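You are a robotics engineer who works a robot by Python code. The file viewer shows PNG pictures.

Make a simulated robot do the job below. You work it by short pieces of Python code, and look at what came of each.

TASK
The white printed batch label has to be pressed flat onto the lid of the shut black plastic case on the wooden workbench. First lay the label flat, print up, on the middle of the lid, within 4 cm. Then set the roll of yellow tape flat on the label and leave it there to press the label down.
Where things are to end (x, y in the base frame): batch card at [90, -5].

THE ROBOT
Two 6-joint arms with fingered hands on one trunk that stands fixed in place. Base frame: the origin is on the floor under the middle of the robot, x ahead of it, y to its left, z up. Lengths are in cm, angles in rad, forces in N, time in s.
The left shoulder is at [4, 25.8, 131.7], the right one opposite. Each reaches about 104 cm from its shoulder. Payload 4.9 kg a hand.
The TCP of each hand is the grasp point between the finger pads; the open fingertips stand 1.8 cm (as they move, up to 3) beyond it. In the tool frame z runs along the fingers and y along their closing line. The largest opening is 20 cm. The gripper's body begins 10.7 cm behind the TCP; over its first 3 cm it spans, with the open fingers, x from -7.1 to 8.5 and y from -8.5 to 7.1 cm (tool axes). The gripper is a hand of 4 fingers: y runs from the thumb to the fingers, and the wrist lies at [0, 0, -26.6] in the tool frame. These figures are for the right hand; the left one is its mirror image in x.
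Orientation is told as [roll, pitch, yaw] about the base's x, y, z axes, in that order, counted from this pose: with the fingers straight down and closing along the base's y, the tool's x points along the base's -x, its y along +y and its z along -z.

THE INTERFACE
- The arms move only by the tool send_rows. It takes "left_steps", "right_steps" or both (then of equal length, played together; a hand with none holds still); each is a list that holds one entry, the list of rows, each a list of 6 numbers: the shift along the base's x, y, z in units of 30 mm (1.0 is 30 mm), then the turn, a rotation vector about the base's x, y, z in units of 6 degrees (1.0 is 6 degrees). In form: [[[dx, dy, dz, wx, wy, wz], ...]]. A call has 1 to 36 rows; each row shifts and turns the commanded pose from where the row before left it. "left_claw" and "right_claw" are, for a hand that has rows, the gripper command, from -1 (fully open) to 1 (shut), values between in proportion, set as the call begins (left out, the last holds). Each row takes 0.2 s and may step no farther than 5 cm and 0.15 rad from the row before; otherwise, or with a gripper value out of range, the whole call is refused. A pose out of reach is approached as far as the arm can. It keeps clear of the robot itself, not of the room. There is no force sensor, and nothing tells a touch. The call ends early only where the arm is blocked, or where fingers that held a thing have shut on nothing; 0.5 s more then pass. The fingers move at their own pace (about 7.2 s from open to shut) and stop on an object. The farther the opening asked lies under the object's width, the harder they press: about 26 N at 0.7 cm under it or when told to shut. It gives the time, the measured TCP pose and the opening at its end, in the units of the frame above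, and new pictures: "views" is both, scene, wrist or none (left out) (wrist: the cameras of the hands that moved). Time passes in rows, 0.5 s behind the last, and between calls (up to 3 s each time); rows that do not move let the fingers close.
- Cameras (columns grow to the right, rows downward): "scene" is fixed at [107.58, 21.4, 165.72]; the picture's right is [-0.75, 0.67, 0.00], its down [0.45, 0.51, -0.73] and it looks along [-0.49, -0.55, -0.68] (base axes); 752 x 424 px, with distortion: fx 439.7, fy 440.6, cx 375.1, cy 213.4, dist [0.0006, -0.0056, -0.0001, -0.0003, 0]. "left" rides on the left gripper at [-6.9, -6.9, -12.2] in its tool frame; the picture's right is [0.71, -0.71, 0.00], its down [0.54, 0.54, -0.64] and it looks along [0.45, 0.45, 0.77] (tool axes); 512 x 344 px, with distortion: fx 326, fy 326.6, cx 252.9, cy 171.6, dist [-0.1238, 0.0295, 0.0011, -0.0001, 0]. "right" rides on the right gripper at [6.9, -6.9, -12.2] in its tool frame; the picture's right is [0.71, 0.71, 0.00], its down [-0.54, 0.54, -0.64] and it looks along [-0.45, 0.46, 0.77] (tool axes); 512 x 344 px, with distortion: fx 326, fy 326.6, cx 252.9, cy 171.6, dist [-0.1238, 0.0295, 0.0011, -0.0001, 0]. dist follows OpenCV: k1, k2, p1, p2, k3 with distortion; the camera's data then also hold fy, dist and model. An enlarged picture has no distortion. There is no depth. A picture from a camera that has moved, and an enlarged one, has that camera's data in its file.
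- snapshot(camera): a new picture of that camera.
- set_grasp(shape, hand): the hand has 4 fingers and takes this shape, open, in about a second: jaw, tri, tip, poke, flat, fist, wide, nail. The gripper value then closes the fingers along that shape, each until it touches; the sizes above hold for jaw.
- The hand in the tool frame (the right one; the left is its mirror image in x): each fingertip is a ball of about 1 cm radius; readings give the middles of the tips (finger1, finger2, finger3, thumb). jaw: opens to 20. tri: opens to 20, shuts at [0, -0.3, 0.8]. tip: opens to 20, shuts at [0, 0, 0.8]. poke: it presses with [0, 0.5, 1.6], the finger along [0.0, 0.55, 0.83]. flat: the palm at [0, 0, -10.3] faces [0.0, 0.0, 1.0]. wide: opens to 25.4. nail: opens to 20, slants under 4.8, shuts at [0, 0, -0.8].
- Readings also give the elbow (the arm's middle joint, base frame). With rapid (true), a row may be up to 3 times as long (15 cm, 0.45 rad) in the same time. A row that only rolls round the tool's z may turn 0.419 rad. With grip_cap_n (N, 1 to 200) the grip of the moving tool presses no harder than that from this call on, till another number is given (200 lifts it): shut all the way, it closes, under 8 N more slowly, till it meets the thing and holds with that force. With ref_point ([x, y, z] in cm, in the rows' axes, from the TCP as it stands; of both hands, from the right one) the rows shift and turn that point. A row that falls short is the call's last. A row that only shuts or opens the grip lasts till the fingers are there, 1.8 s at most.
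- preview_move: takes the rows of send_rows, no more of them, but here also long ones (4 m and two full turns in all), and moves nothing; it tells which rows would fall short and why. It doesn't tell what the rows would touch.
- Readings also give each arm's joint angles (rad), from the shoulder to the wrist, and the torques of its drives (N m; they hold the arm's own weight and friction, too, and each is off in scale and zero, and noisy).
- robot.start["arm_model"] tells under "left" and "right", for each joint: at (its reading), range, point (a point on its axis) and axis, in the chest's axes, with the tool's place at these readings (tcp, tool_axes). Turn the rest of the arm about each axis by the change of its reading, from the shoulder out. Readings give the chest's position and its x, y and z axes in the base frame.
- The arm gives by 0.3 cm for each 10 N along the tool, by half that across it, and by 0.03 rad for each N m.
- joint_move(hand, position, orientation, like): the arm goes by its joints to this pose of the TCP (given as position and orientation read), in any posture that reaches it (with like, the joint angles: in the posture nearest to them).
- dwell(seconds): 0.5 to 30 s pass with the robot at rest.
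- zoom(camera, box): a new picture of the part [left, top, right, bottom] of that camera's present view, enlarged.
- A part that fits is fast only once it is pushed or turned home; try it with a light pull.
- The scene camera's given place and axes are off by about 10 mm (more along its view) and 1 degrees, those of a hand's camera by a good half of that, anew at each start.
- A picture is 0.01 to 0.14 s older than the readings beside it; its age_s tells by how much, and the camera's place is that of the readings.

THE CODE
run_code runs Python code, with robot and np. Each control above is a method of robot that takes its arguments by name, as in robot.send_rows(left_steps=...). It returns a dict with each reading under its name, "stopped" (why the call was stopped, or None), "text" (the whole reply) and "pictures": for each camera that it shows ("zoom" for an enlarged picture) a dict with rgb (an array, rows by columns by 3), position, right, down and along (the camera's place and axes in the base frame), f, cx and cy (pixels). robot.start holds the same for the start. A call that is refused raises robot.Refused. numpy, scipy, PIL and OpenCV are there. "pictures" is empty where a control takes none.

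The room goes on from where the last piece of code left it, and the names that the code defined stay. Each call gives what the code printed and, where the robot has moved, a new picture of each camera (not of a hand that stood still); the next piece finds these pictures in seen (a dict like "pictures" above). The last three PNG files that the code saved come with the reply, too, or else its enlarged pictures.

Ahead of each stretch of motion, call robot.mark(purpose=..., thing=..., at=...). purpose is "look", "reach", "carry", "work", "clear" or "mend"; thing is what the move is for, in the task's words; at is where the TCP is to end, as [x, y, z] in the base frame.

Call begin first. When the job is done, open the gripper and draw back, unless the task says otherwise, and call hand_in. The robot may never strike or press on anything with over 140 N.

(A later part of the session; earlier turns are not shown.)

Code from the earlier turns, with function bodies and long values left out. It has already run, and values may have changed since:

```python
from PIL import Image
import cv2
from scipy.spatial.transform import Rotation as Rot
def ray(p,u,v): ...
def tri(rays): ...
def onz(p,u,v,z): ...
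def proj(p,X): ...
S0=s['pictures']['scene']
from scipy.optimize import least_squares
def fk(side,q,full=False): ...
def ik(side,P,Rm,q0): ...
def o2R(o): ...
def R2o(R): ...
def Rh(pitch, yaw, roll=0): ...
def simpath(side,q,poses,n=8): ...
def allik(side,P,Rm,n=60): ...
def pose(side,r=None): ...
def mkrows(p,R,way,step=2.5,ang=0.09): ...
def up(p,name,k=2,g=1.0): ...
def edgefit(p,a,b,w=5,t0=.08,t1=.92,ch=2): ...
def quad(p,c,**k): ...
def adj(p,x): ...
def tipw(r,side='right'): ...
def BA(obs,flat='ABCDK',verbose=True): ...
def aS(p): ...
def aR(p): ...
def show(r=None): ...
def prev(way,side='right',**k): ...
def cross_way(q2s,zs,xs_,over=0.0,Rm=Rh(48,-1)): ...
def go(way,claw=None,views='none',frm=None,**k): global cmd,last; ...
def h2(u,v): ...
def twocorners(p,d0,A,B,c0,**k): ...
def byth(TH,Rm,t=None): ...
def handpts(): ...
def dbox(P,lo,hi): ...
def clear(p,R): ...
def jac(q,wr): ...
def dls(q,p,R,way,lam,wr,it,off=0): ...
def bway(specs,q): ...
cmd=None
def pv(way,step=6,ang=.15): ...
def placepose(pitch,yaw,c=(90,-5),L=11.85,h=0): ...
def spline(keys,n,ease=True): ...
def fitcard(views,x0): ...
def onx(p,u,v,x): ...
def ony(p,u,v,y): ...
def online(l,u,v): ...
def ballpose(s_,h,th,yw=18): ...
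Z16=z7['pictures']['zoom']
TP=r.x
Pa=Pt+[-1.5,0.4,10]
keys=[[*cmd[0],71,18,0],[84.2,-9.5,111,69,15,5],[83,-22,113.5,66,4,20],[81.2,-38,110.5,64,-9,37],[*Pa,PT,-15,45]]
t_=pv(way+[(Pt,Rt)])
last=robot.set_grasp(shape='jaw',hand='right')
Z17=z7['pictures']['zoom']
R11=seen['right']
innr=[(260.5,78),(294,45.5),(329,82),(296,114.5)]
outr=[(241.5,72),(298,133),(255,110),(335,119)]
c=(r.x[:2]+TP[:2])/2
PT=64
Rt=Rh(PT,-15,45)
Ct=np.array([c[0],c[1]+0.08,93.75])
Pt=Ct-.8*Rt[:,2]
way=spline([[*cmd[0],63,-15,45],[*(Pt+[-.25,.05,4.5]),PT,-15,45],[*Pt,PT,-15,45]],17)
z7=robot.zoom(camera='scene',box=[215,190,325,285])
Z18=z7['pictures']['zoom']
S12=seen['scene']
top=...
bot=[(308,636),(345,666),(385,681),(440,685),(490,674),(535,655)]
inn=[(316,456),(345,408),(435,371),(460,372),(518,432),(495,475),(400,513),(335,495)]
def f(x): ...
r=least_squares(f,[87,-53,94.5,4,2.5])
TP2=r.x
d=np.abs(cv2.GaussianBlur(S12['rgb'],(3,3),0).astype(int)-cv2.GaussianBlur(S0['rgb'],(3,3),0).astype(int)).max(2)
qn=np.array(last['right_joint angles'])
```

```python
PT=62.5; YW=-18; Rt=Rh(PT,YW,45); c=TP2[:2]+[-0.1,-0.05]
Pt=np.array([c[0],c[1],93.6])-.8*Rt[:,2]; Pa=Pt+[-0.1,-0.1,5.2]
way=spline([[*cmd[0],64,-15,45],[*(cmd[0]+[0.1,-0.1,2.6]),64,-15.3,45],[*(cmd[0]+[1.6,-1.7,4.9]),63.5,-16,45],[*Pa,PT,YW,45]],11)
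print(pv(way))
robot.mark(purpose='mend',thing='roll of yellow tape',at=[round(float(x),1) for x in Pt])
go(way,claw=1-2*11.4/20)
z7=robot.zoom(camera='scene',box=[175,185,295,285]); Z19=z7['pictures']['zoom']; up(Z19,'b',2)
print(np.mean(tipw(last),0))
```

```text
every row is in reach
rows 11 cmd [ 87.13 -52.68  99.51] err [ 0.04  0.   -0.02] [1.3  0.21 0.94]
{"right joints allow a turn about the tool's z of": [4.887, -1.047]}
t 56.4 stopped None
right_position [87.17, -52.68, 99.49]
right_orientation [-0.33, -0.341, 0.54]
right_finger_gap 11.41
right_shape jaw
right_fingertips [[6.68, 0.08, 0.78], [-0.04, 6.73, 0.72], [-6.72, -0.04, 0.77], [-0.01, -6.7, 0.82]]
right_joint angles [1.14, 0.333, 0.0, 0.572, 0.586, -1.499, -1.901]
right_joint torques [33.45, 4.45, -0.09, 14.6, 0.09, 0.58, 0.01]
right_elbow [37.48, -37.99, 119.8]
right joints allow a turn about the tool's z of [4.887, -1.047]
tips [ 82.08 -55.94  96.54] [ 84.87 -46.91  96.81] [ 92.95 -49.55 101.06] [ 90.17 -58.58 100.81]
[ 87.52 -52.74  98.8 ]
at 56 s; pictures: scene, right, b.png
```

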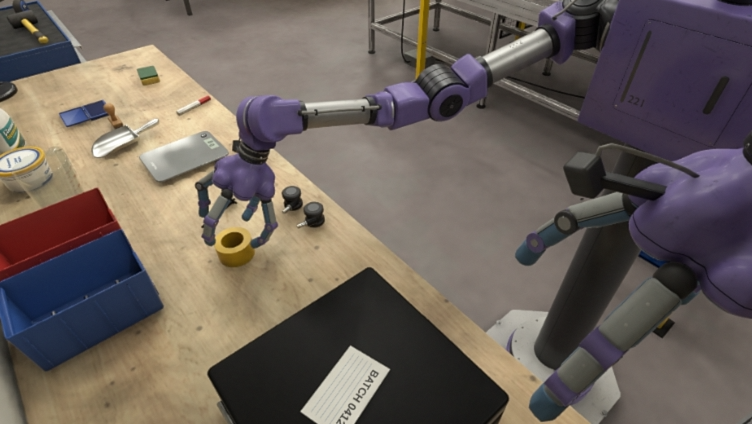

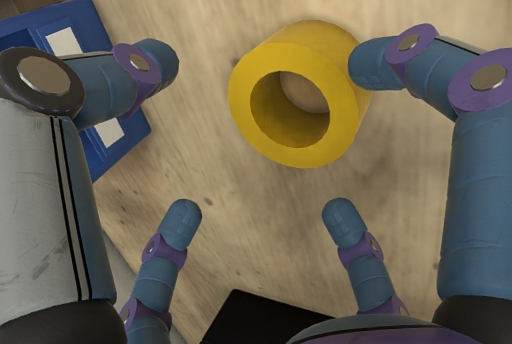

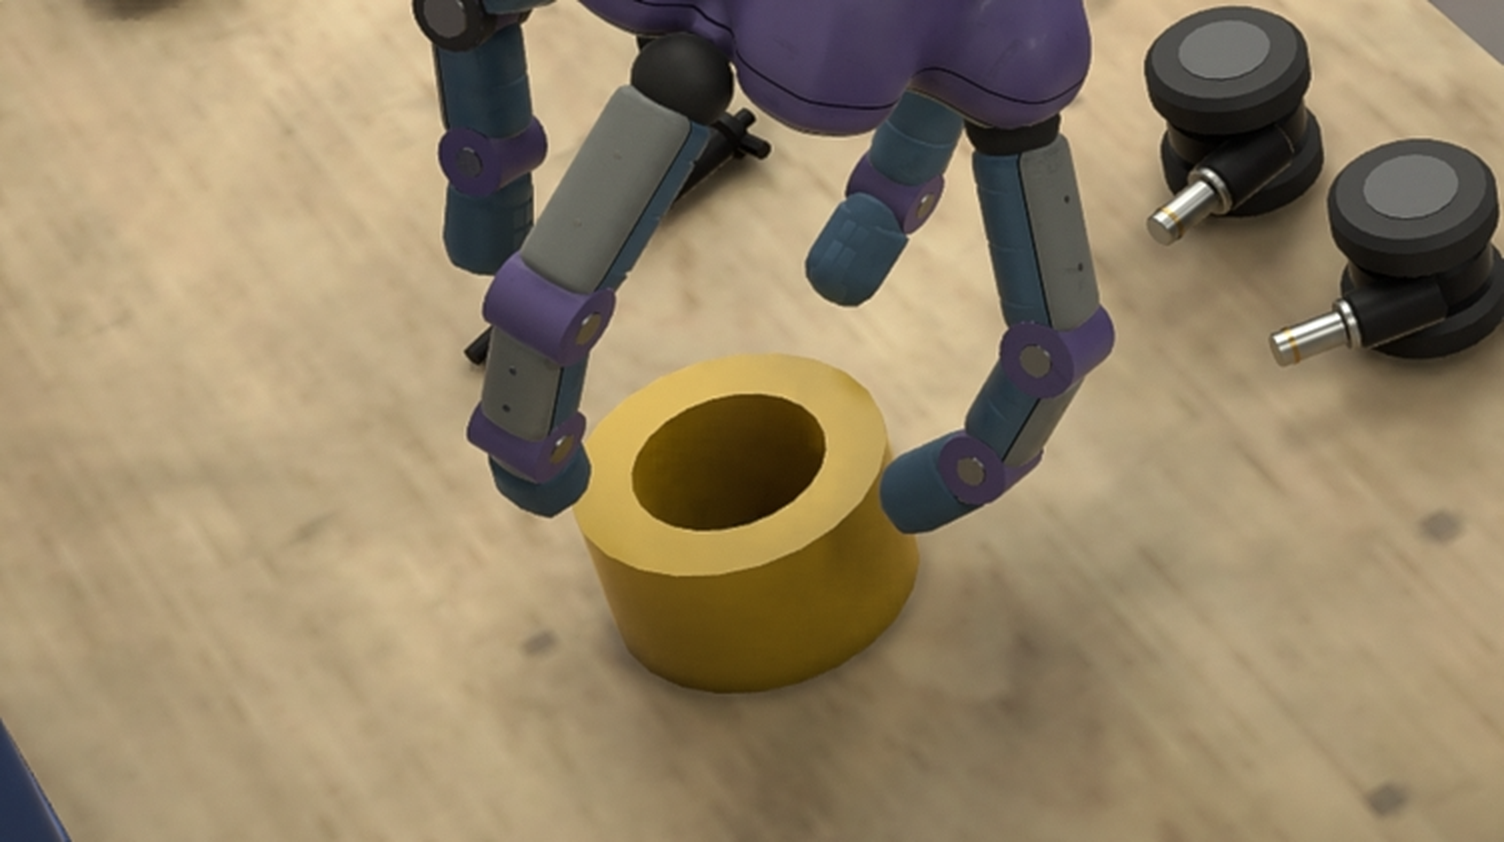

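```python
R13=seen['right']; st13=last
top=[(592,425),(650,382),(725,357),(790,354),(850,374),(884,415),(888,452),(845,518),(775,560),(680,576),(620,563),(583,530)]
bot=[(630,652),(668,681),(725,692),(790,684),(850,657),(897,615),(917,575)]
inn=[(632,476),(670,420),(755,393),(808,407),(826,445),(790,498),(700,530),(650,515)]
def f(x):
    return [np.linalg.norm(onz(aS(Z19),*h2(*c),z)[:2]-x[:2])-r_ for cs,z,r_ in [(top,x[2],x[3]),(bot,90.0,x[3]),(inn,x[2],x[4])] for c in cs]
r=least_squares(f,[87,-53,94.5,4,2.5]); print(r.x,abs(r.fun).max()); TP3=r.x
innr=[(249.5,104),(285,70),(329.5,115),(295,148)]
outr=[(227.5,96),(303,168),(250,146),(280,41.5)]
def f(x):
    a=[np.linalg.norm(onz(aR(R13),*c,x[2])[:2]-x[:2])-r_ for cs,r_ in [(innr,2.56),(outr,4.19)] for c in cs]
    return a+[(x[2]-94.85)*.5]
r=least_squares(f,[87,-52,94.8]); print(r.x,r.fun); TW=r.x
for t in tipw(last): print(proj(aS(Z19),t)*2,proj(aR(R13),t))
up(R13,'a',3)
```

```text
[ 87.68 -52.69  94.72   4.22   2.57] 0.13003306827772443
[ 87.57 -52.99  94.78] [-0.01  0.03 -0.    0.01 -0.06 -0.07  0.07 -0.03 -0.04]
[840.89 257.47] [371.04  64.84]
[911.78 474.05] [337.   215.66]
[538.34 453.29] [180.99 215.22]
[487.85 226.18] [150.05  64.38]
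at 56 s; pictures: a.png
```

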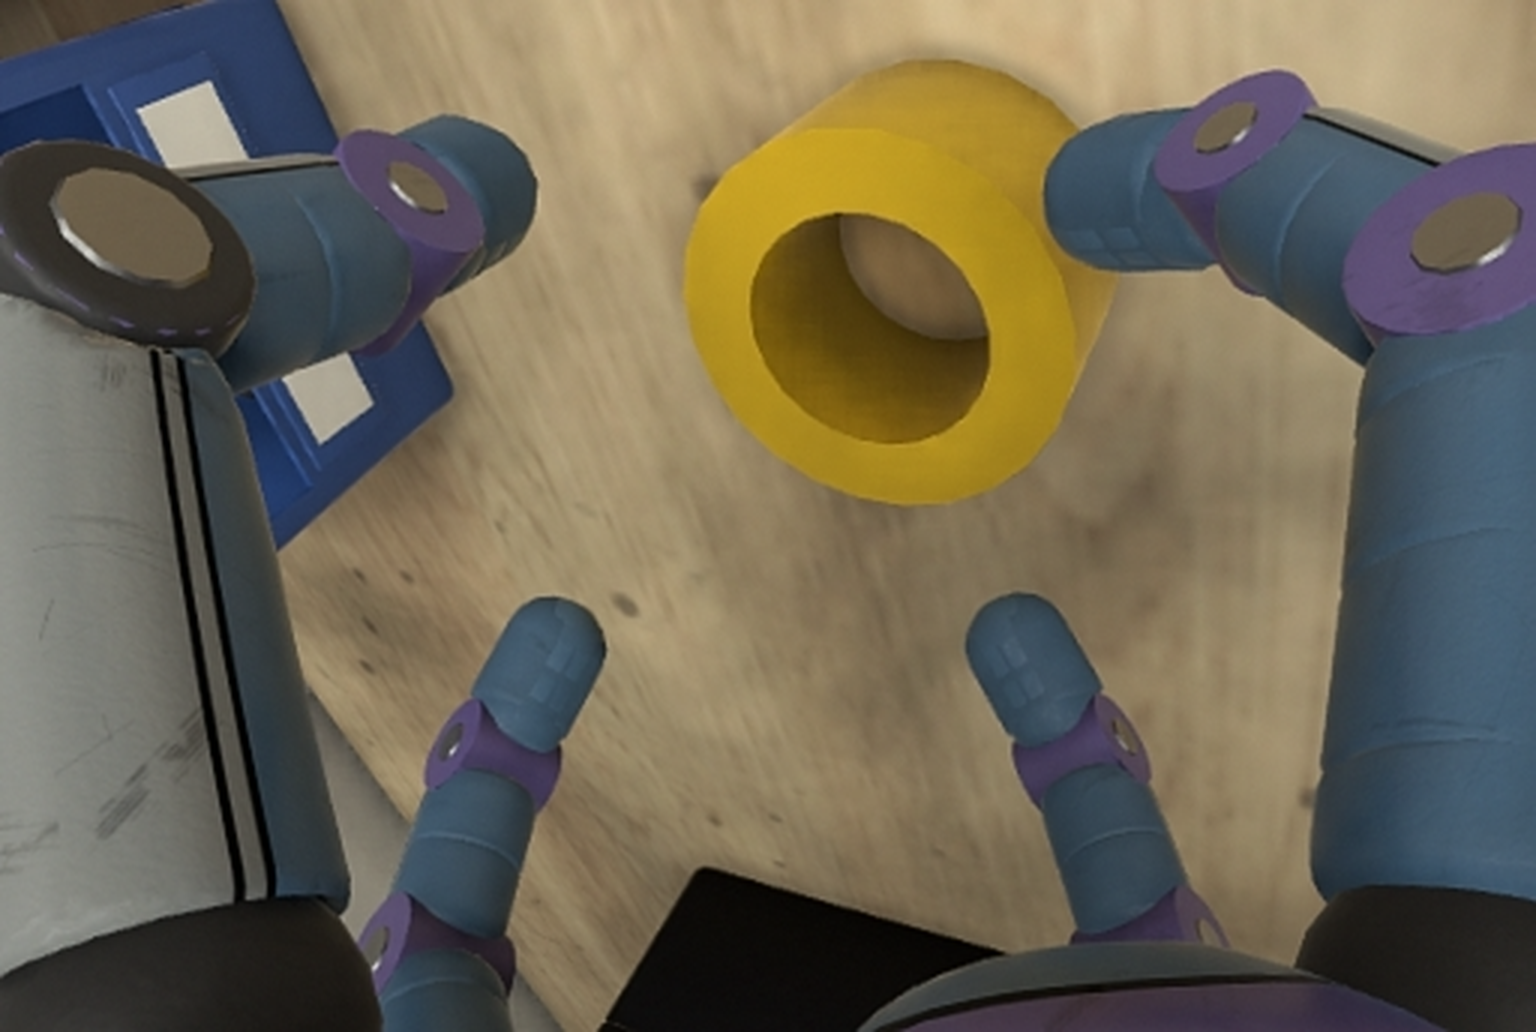

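```python
Rt2=Rot.from_euler('x',np.radians(-1.0)).as_matrix()@Rt
Pg=cmd[0]+[0.0,-0.1,-5.2]
way=[(cmd[0]+(Pg-cmd[0])*k,Rt2,1) for k in [.06,.2,.38,.56,.72,.85,.95,1]]
robot.mark(purpose='mend',thing='roll of yellow tape',at=[round(float(x),1) for x in Pg])
go(way)
z7=robot.zoom(camera='scene',box=[175,195,295,285]); Z20=z7['pictures']['zoom']; up(Z20,'b',2)
print(np.mean(tipw(last),0))
```

```text
rows 8 cmd [ 87.13 -52.78  94.31] err [ 0.08  0.04 -0.08] [1.21 0.37 0.92]
{"right joints allow a turn about the tool's z of": [4.887, -1.047]}
t 58.3 stopped None
right_position [87.21, -52.74, 94.23]
right_orientation [-0.346, -0.329, 0.545]
right_finger_gap 11.41
right_shape jaw
right_fingertips [[6.68, 0.08, 0.78], [-0.04, 6.73, 0.72], [-6.72, -0.04, 0.77], [-0.01, -6.7, 0.82]]
right_joint angles [1.14, 0.318, 0.0, 0.442, 0.501, -1.333, -1.969]
right_joint torques [34.35, 4.15, -0.08, 15.52, 0.01, 0.72, -0.03]
right_elbow [37.63, -37.17, 119.67]
right joints allow a turn about the tool's z of [4.887, -1.047]
tips [ 82.11 -56.05  91.35] [ 84.9  -47.02  91.44] [ 93.   -49.58  95.73] [ 90.22 -58.61  95.65]
[ 87.56 -52.82  93.54]
at 58 s; pictures: scene, right, b.png
```

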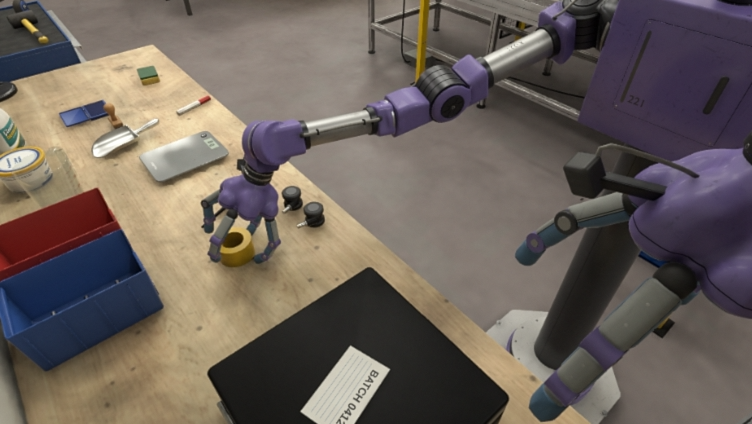

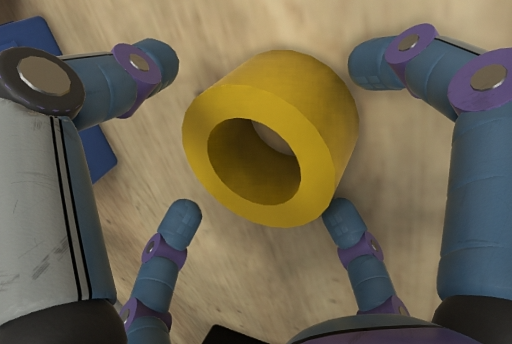

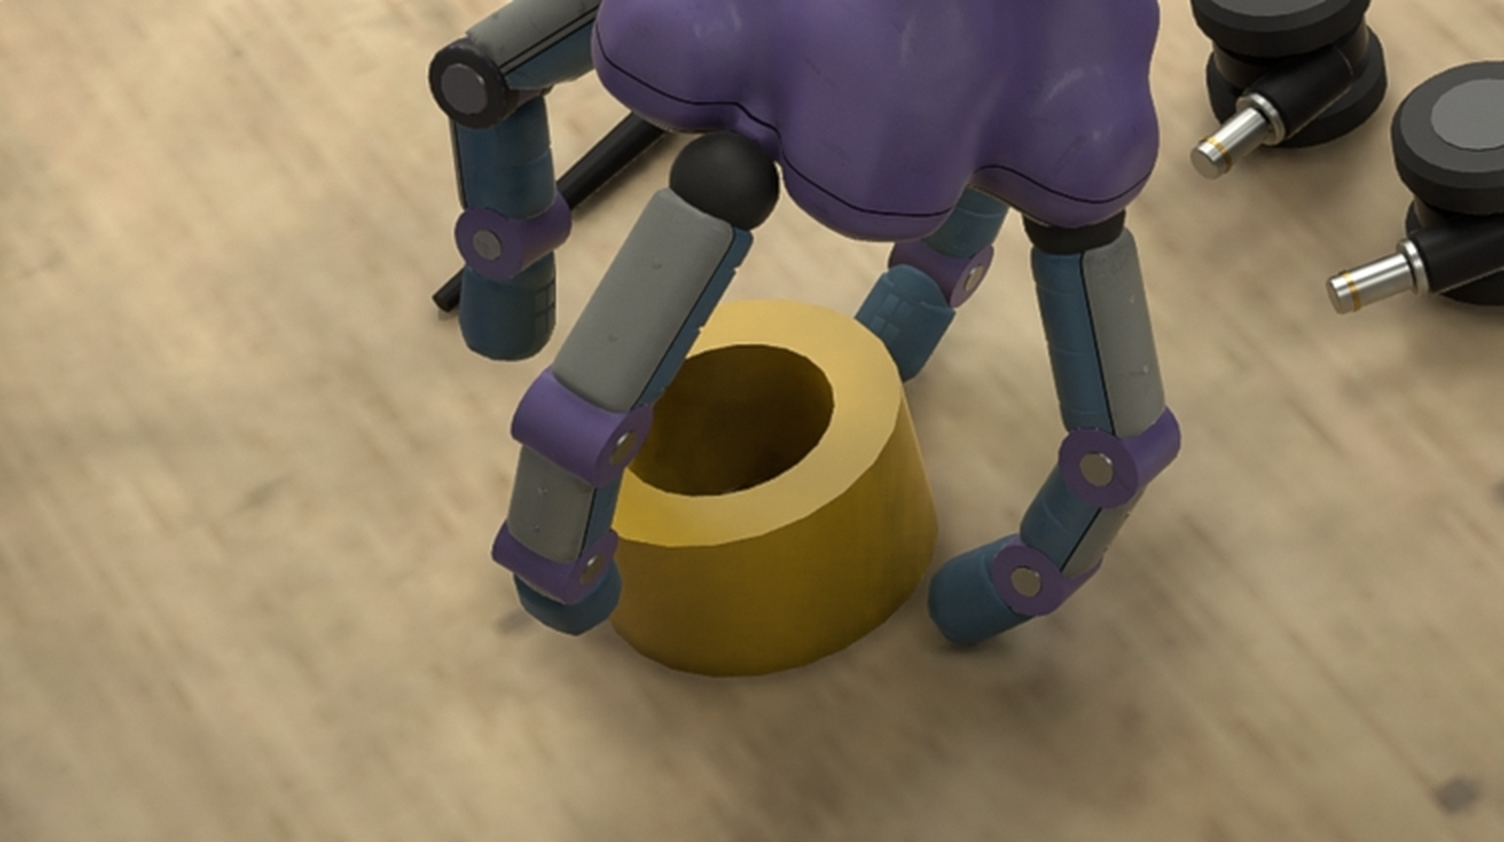

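```python
Pg2=Pg+[0,0,-0.45]
robot.mark(purpose='reach',thing='roll of yellow tape',at=[round(float(x),1) for x in Pg2])
go([(Pg,Rt2,2),(Pg2,Rt2,3)],claw=1-2*9.4/20)
rho=[np.linalg.norm(t[:2]) for t in last['right_fingertips']]; print(rho)
if max(rho)-min(rho)<0.4 and max(rho)<6.0:
    go([(Pg2,Rt2,5)],claw=1-2*7.4/20,grip_cap_n=12)
z7=robot.zoom(camera='scene',box=[175,195,295,285]); Z21=z7['pictures']['zoom']; up(Z21,'b',2)
print(np.mean(tipw(last),0))
```

```text
rows 5 cmd [ 87.13 -52.78  93.86] err [ 0.26  0.   -0.08] [1.21 0.37 0.92]
{"right joints allow a turn about the tool's z of": [4.887, -1.047]}
t 60.0 stopped None
right_position [87.39, -52.78, 93.78]
right_orientation [-0.346, -0.329, 0.545]
right_finger_gap 9.45
right_shape jaw
right_fingertips [[5.67, -0.02, 0.81], [-0.04, 5.69, 0.81], [-5.74, -0.02, 0.81], [-0.03, -5.78, 0.8]]
right_joint angles [1.152, 0.318, 0.0, 0.412, 0.49, -1.309, -1.981]
right_joint torques [33.47, 3.87, 0.12, 15.35, -0.03, 0.68, -0.01]
right_elbow [37.7, -37.51, 120.4]
right joints allow a turn about the tool's z of [4.887, -1.047]
tips [ 83.16 -55.69  91.23] [ 85.53 -47.97  91.25] [ 92.4  -50.09  94.92] [ 90.04 -57.85  94.93]
[np.float64(5.670035273258889), np.float64(5.690140595802533), np.float64(5.7400348430998225), np.float64(5.780077854146949)]
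rows 5 cmd [ 87.13 -52.78  93.86] err [ 0.23 -0.01 -0.06] [1.17 0.55 0.88]
{"right joints allow a turn about the tool's z of": [4.887, -1.047]}
t 61.8 stopped None
right_position [87.36, -52.79, 93.8]
right_orientation [-0.345, -0.326, 0.544]
right_finger_gap 8.04
right_shape jaw
right_fingertips [[4.98, -0.06, 0.81], [0.02, 5.02, 0.78], [-4.85, 0.0, 0.62], [-0.09, -4.92, 0.77]]
right_joint angles [1.152, 0.318, 0.0, 0.414, 0.49, -1.312, -1.979]
right_joint torques [33.51, 4.2, 0.17, 14.94, 0.0, 0.76, 0.01]
right_elbow [37.92, -37.44, 120.18]
right joints allow a turn about the tool's z of [4.887, -1.047]
tips [ 83.7  -55.39  91.5 ] [ 85.7  -48.58  91.49] [ 91.56 -50.49  94.8 ] [ 89.71 -57.09  94.72]
[ 87.67 -52.89  93.13]
at 62 s; pictures: scene, right, b.png
```

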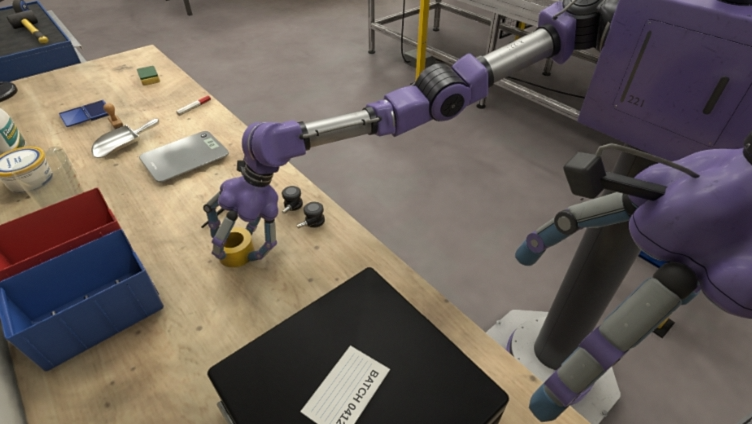

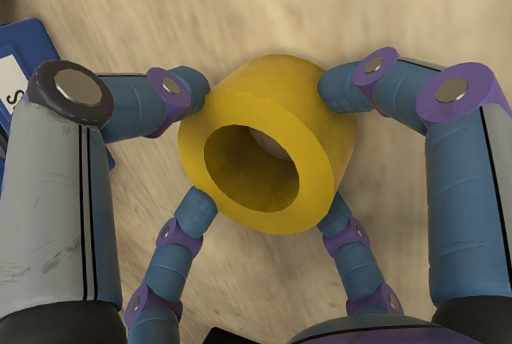

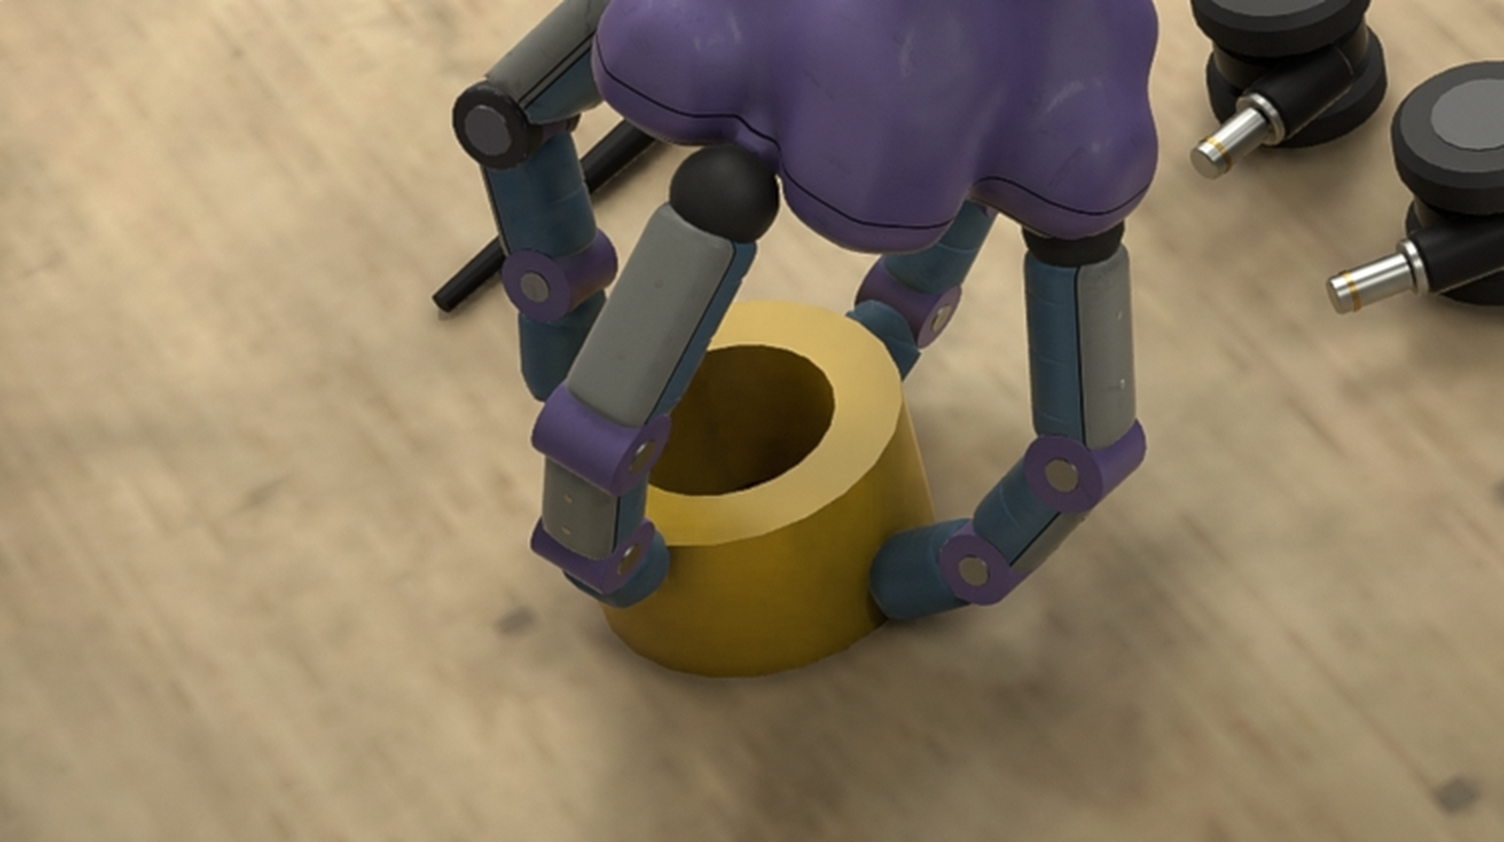

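```python
R14=seen['right']; st14=last
pg,Rg=pose('right'); TB=Rg.T@(np.array([87.65,-52.87,90.0])-pg); TA=Rg.T@np.array([0,0,1.]); print(TB,TA)
robot.mark(purpose='carry',thing='roll of yellow tape',at=[90.7,-4.8,106.1])
way=[(Pg2+np.array([-0.9*k*k,0.8*k*k,6*k]),Rt2,1) for k in [.05,.15,.3,.48,.68,.87,1]]
go(way)
z7=robot.zoom(camera='scene',box=[175,180,295,285]); Z22=z7['pictures']['zoom']; up(Z22,'b',2)
```

```text
[1.02 1.03 3.52] [-0.32 -0.32 -0.89]
rows 7 cmd [ 86.23 -51.98  99.86] err [ 0.05  0.27 -0.09] [1.08 0.36 0.83]
{"right joints allow a turn about the tool's z of": [4.712, -1.047]}
t 63.6 stopped None
right_position [86.28, -51.71, 99.77]
right_orientation [-0.348, -0.328, 0.544]
right_finger_gap 8.0
right_shape jaw
right_fingertips [[4.98, -0.06, 0.81], [0.02, 5.02, 0.78], [-4.85, 0.0, 0.62], [-0.09, -4.92, 0.77]]
right_joint angles [1.073, 0.326, 0.0, 0.7, 0.602, -1.576, -1.847]
right_joint torques [34.4, 5.79, -0.34, 15.24, -0.03, 0.87, -0.04]
right_elbow [36.36, -37.76, 117.83]
right joints allow a turn about the tool's z of [4.712, -1.047]
tips [ 82.62 -54.31  97.46] [ 84.63 -47.5   97.45] [ 90.48 -49.42 100.78] [ 88.62 -56.01 100.7 ]
at 64 s; pictures: scene, right, b.png
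```

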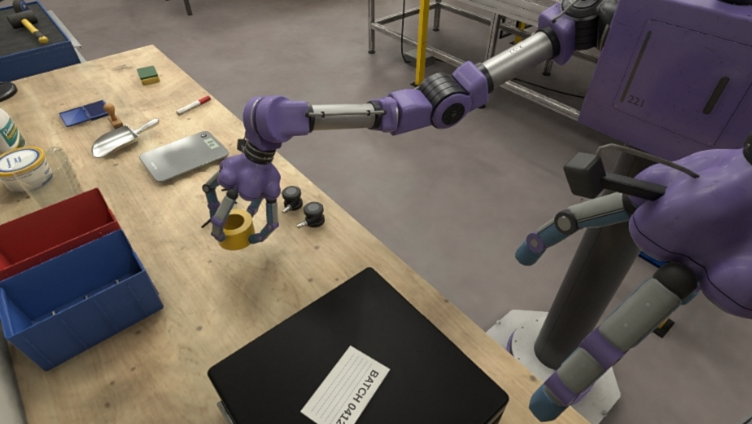

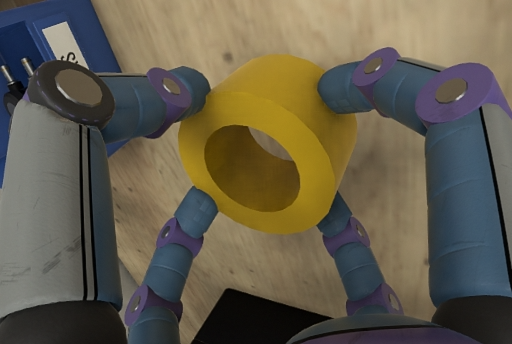

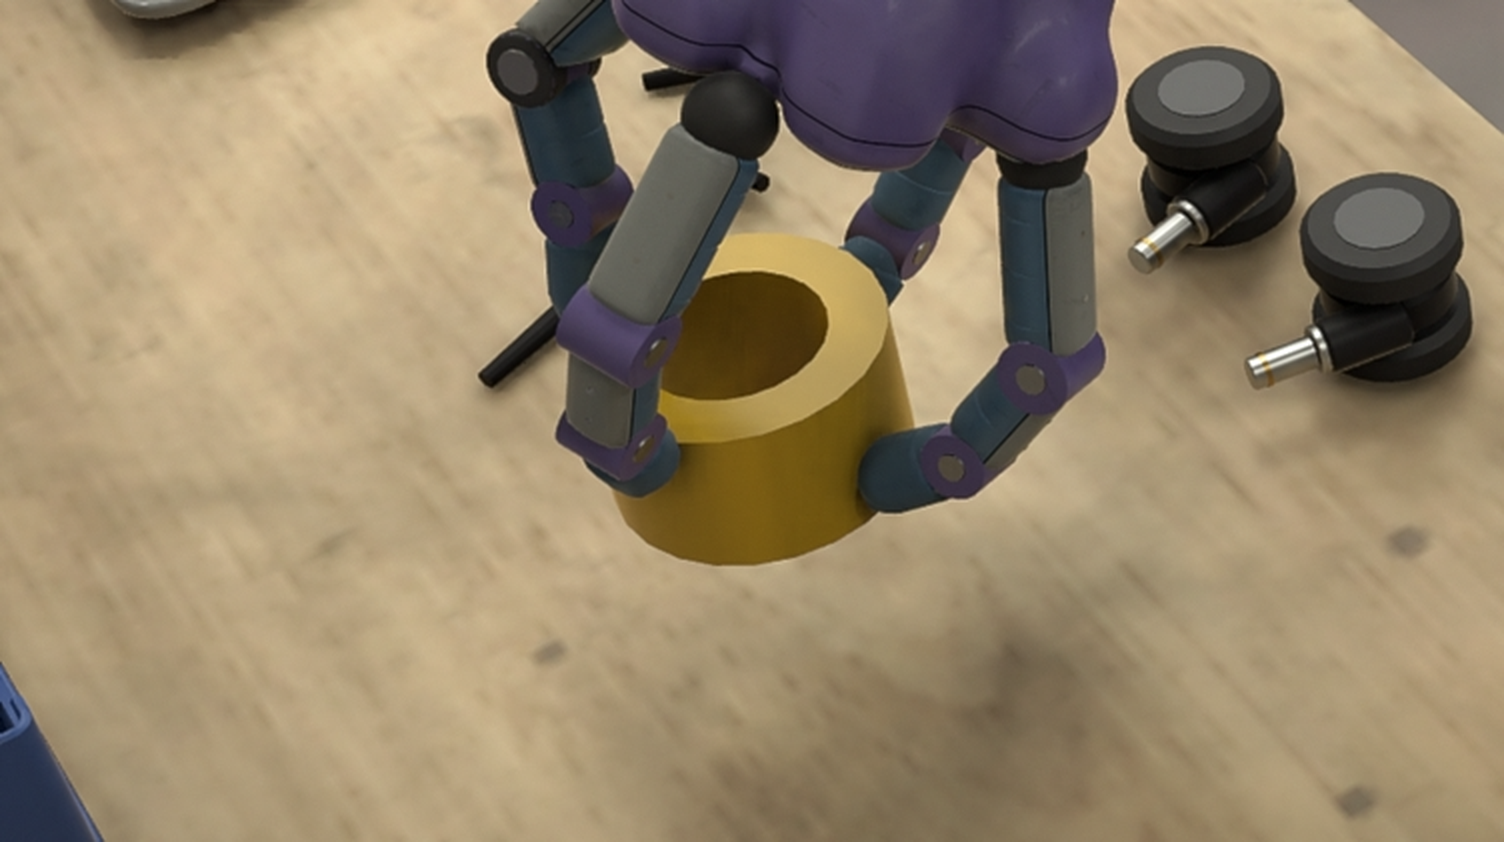

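```python
print('grasp pitch/heading',np.degrees(np.arcsin(-Rg[2,2])),np.degrees(np.arctan2(Rg[1,2],Rg[0,2])))
Rdes=Rot.from_euler('z',np.radians(13.6)-np.arctan2(Rg[1,2],Rg[0,2])).as_matrix()@Rg
TGT=np.array([91.0,-4.75,102.25]); Pf=TGT-Rdes@TB; print(Pf,np.degrees(Rot.from_matrix(Rdes@Rh(61.5,13.6,45).T).as_rotvec()))
keys=[[*cmd[0],62.5,-19.5,44],[86.5,-47,107,62.3,-15,44.5],[88.3,-33,111.3,62,-5,45],[89.7,-15,111,61.7,7,45],[*(Pf+[-.1,-.1,2.2]),61.5,13.6,45]]
way=spline(keys,23)
rows=np.array(mkrows(*cmd,way)); print(np.linalg.norm(rows[:,:3],axis=1)*3,np.linalg.norm(rows[:,3:],axis=1)*6)
simpath('right',np.array(last['right_joint angles']),[w_[:2] for w_ in way[2::4]]+[(Pf,way[-1][1])],n=2)
t_=pv(way+[(Pf,None)]); print(t_); assert 'every' in t_
robot.mark(purpose='carry',thing='roll of yellow tape',at=[round(float(x),1) for x in Pf])
go(way)
p,R=pose('right'); print('tape bottom',p+R@TB,'axis',R@TA*57.3)
z7=robot.zoom(camera='scene',box=[250,290,460,424]); Z23=z7['pictures']['zoom']; up(Z23,'b',2,.8)
```

```text
grasp pitch/heading 63.06359731899349 -17.125139678709267
[ 90.71  -4.83 106.05] [-0.37  1.52  0.01]
[1.01 1.44 1.78 2.   2.04 2.1  2.5  2.84 3.04 3.08 2.98 3.   3.02 2.99
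 2.9  2.75 2.56 2.36 2.17 1.93 1.63 1.29 0.9 ] [0.64 0.55 0.73 0.92 1.13 1.35 1.58 1.77 1.92 2.01 2.03 2.03 2.02 1.98
 1.9  1.81 1.68 1.54 1.38 1.2  1.   0.78 0.55]
[ 86.3  -50.04 103.61] q [ 1.08  0.31  0.    0.8   0.63 -1.69 -1.78] err 0.00 worst 0.00 maxdq 0.06 elbow [ 36.87 -37.15 117.77] wrist [ 74.57 -46.33 127.16]
[ 86.89 -43.43 108.87] q [ 1.11  0.23  0.    0.89  0.67 -1.85 -1.73] err 0.00 worst 0.00 maxdq 0.08 elbow [ 37.93 -34.45 118.39] wrist [ 74.78 -40.81 132.38]
[ 88.4  -31.92 111.3 ] q [ 1.14  0.08  0.    0.91  0.64 -1.9  -1.73] err 0.00 worst 0.00 maxdq 0.08 elbow [ 39.22 -28.82 119.29] wrist [ 75.96 -31.01 134.76]
[ 89.31 -20.05 111.15] q [ 1.17 -0.07  0.    0.85  0.56 -1.85 -1.78] err 0.00 worst 0.00 maxdq 0.08 elbow [ 39.56 -23.02 120.27] wrist [ 76.78 -20.87 134.56]
[ 90.11 -10.32 110.16] q [ 1.24 -0.19  0.    0.68  0.47 -1.72 -1.85] err 0.00 worst 0.00 maxdq 0.10 elbow [ 39.71 -18.77 122.86] wrist [ 77.67 -12.54 133.54]
[ 90.61  -4.93 108.25] q [ 1.31 -0.24  0.    0.49  0.4  -1.56 -1.91] err 0.00 worst 0.00 maxdq 0.11 elbow [ 39.84 -16.79 125.57] wrist [ 78.29  -7.92 131.6 ]
[ 90.71  -4.83 106.05] q [ 1.3  -0.24  0.    0.46  0.38 -1.5  -1.93] err 0.00 worst 0.00 maxdq 0.03 elbow [ 39.74 -16.79 125.02] wrist [ 78.39  -7.82 129.4 ]
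every row is in reach
rows 23 cmd [ 90.61  -4.93 108.25] err [-0.12 -0.03 -0.04] [0.51 0.74 0.83]
{"right joints allow a turn about the tool's z of": [4.887, -1.047]}
t 68.6 stopped None
right_position [90.49, -4.96, 108.21]
right_orientation [-0.35, -0.346, 1.096]
right_finger_gap 7.99
right_shape jaw
right_fingertips [[4.98, -0.06, 0.81], [0.02, 5.02, 0.78], [-4.83, 0.0, 0.79], [0.02, -4.94, 0.73]]
right_joint angles [1.335, -0.237, 0.0, 0.443, 0.424, -1.545, -1.934]
right_joint torques [37.33, -2.21, 0.2, 15.85, 0.08, 0.93, -0.05]
right_elbow [39.98, -17.16, 126.65]
right joints allow a turn about the tool's z of [4.887, -1.047]
tips [ 88.76  -9.06 105.82] [ 86.91  -2.2  105.89] [ 92.92  -0.82 109.15] [ 94.67  -7.52 109.15]
tape bottom [ 90.83  -4.82 104.42] axis [-0.77 -0.89 57.29]
at 69 s; pictures: scene, right, b.png
```

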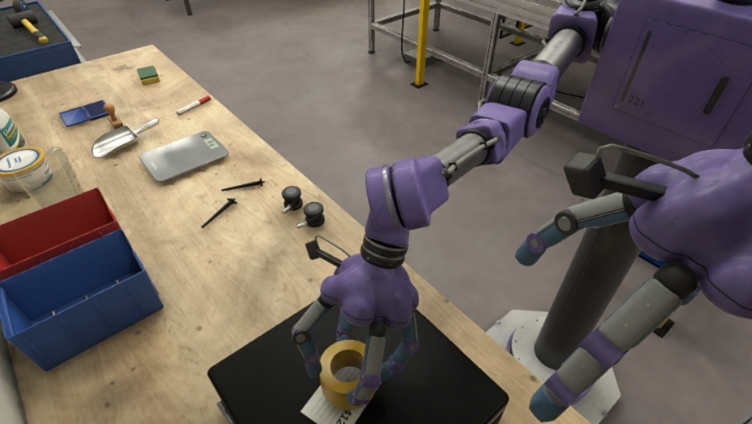

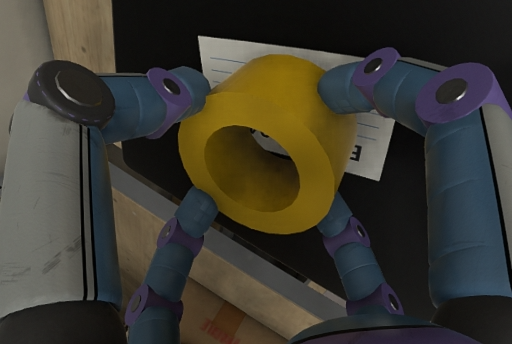

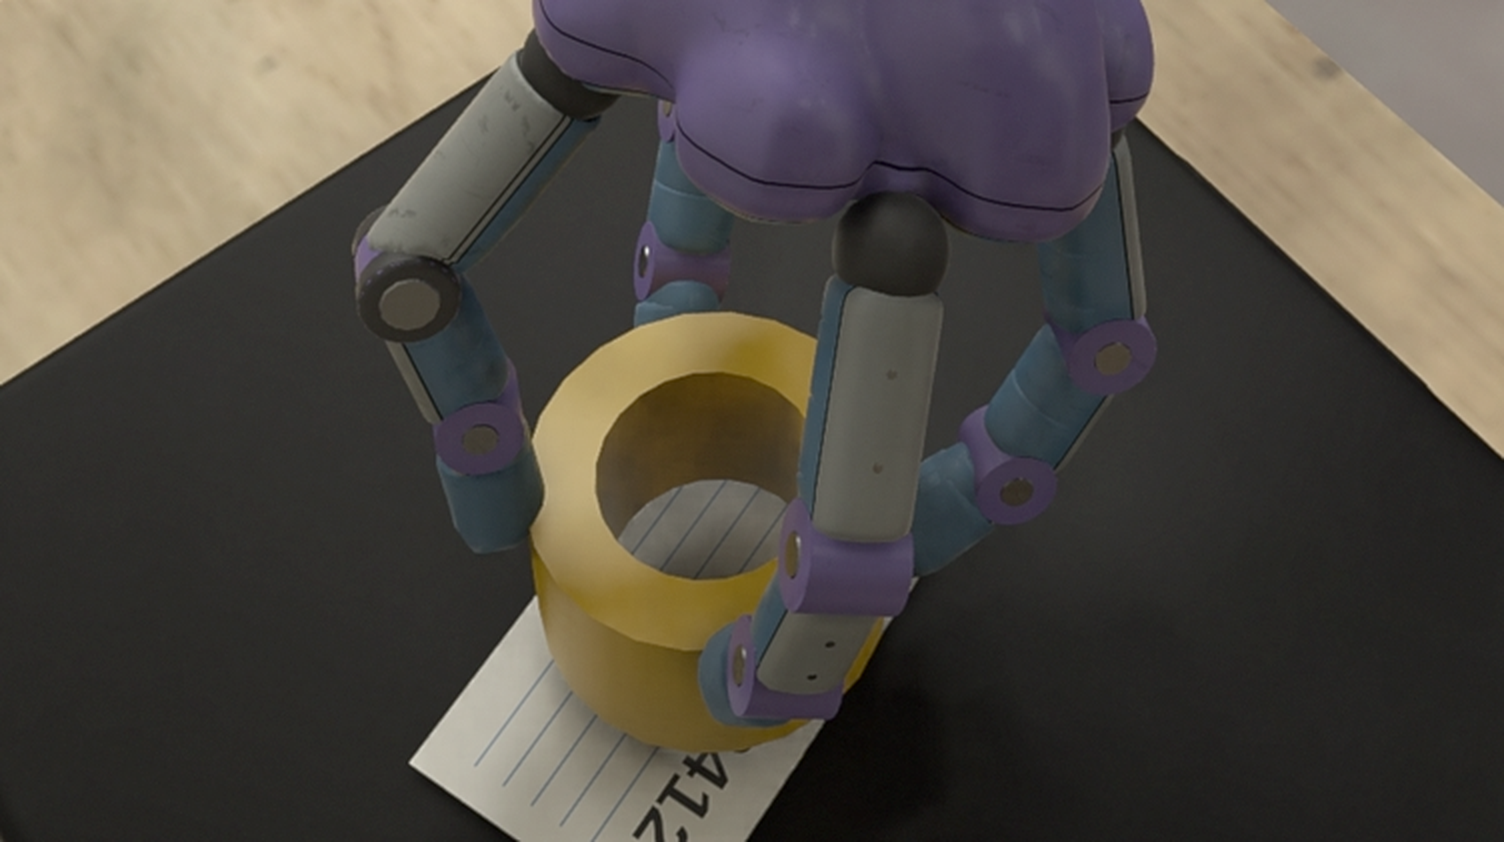

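```python
R15=seen['right']; st15=last
tD=tri([ray(aS(Z23),*h2(408,763)),ray(aR(R15),197,36)]); tB=tri([ray(aS(Z16),*h2(883,603)),ray(aR(R15),380,181)]); print(tD,tB)
Rc=Rot.from_rotvec(np.radians([-0.85,0.55,0])).as_matrix()@cmd[1]
Pset=cmd[0]+[0.12,0.1,-2.2]
way=[(cmd[0]+(Pset-cmd[0])*k,Rc,1) for k in [.12,.32,.52,.7,.84,.94,1]]
t_=pv(way); print(t_); assert 'every' in t_
robot.mark(purpose='carry',thing='roll of yellow tape',at=[round(float(x),1) for x in Pset])
go(way)
p,R=pose('right'); print('tape bottom',p+R@TB,'axis',R@TA*57.3)
z7=robot.zoom(camera='scene',box=[280,325,420,424]); Z24=z7['pictures']['zoom']; up(Z24,'b',2,.8)
```

```text
(array([ 98.85,  -6.41, 102.38]), [0.01, 0.01]) (array([ 84.33,  -2.66, 102.33]), [0.03, 0.03])
every row is in reach
rows 7 cmd [ 90.73  -4.83 106.05] err [0.1  0.03 0.26] [0.88 0.88 0.77]
{"right joints allow a turn about the tool's z of": [4.887, -1.047]}
t 70.2 stopped None
right_position [90.83, -4.8, 106.31]
right_orientation [-0.343, -0.333, 1.093]
right_finger_gap 8.04
right_shape jaw
right_fingertips [[4.85, 0.03, 0.72], [-0.12, 4.88, 0.66], [-4.85, 0.08, 0.74], [0.05, -4.89, 0.8]]
right_joint angles [1.391, -0.237, 0.0, 0.297, 0.389, -1.447, -1.965]
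right_joint torques [31.42, -2.44, 0.22, 13.52, 0.09, 0.63, -0.05]
right_elbow [40.32, -16.87, 128.43]
right joints allow a turn about the tool's z of [4.887, -1.047]
tips [ 89.02  -8.77 104.07] [ 87.34  -2.03 104.21] [ 93.2   -0.6  107.21] [ 95.    -7.34 107.14]
tape bottom [ 91.12  -4.69 102.51] axis [-0.09 -0.41 57.3 ]
at 70 s; pictures: scene, right, b.png
```

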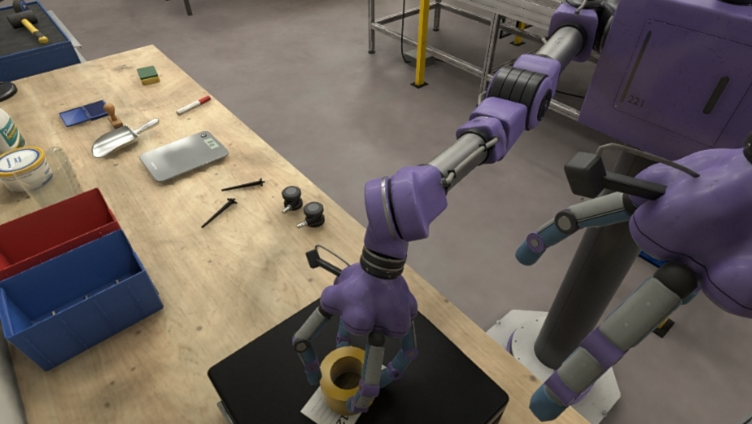

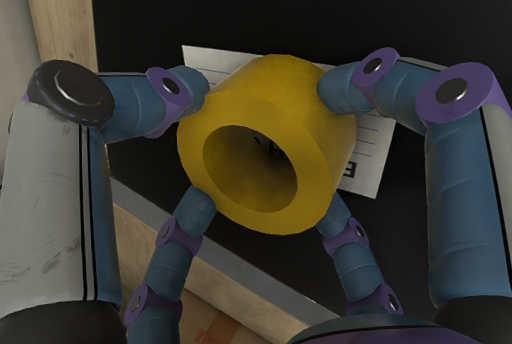

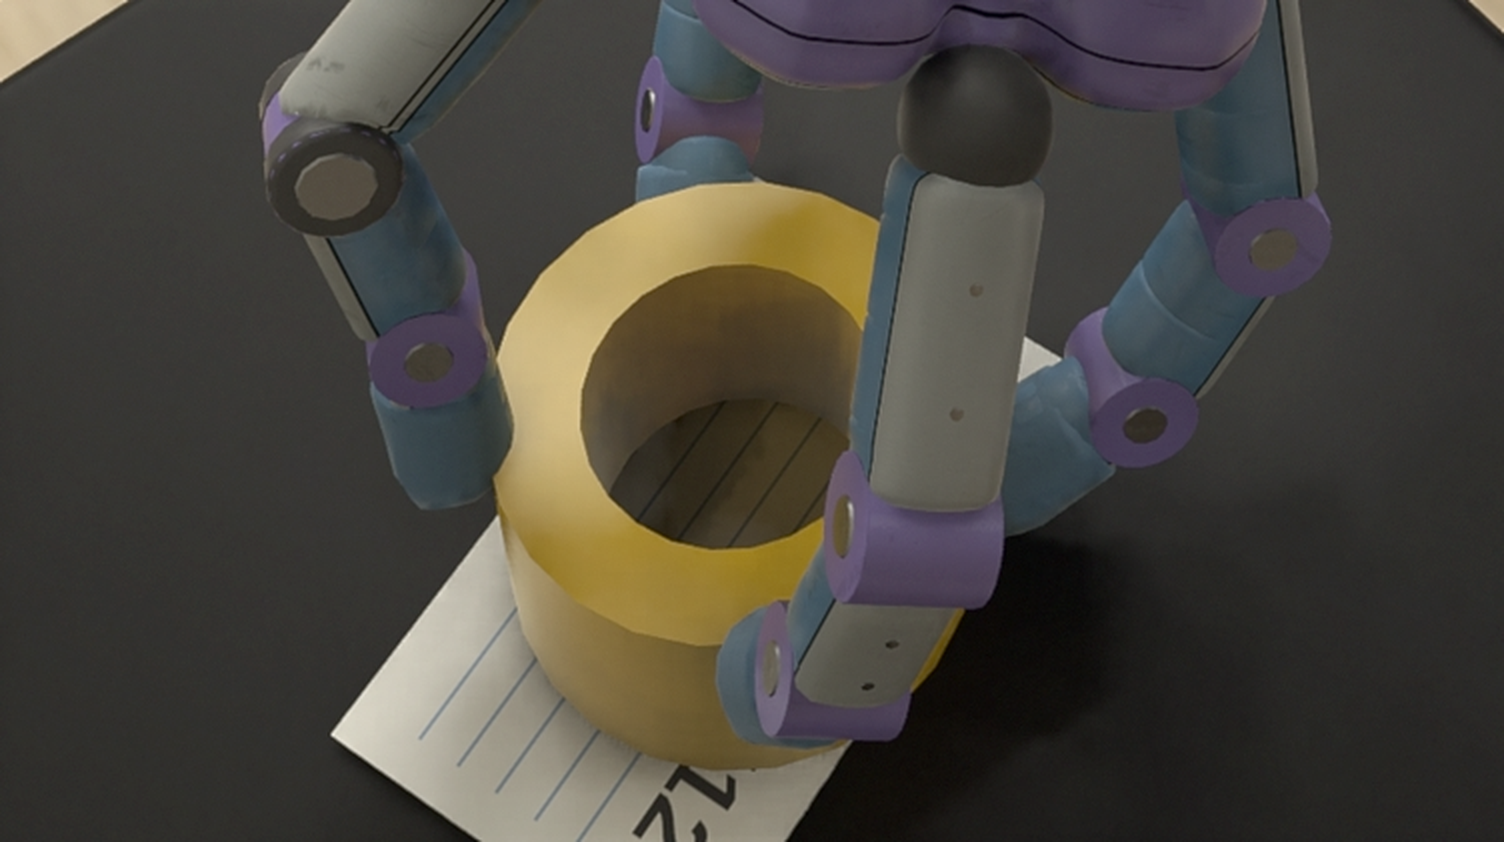

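```python
robot.mark(purpose='clear',thing='roll of yellow tape',at=[76,-20,122])
go([(Pset+[0,0,.3],Rc,1),(Pset+[0,0,.3],Rc,4)],claw=1-2*10/20)
z7=robot.zoom(camera='scene',box=[280,325,420,424]); Z25=z7['pictures']['zoom']; up(Z25,'b',2,.8)
```

```text
rows 5 cmd [ 90.73  -4.83 106.35] err [0.05 0.13 0.03] [0.72 0.72 0.75]
{"right joints allow a turn about the tool's z of": [4.887, -1.047]}
t 71.6 stopped None
right_position [90.78, -4.7, 106.38]
right_orientation [-0.347, -0.332, 1.094]
right_finger_gap 10.06
right_shape jaw
right_fingertips [[5.74, -0.13, 0.65], [-0.05, 6.0, 0.74], [-6.02, -0.03, 0.8], [-0.08, -6.03, 0.79]]
right_joint angles [1.384, -0.239, 0.0, 0.309, 0.386, -1.45, -1.962]
right_joint torques [33.84, -1.76, -0.14, 13.54, -0.13, 0.37, 0.0]
right_elbow [40.23, -17.22, 128.28]
right joints allow a turn about the tool's z of [4.887, -1.047]
tips [ 88.68  -9.51 103.97] [ 86.42  -1.39 103.81] [ 93.77   0.43 107.64] [ 95.9   -7.74 107.64]
at 72 s; pictures: scene, right, b.png
```

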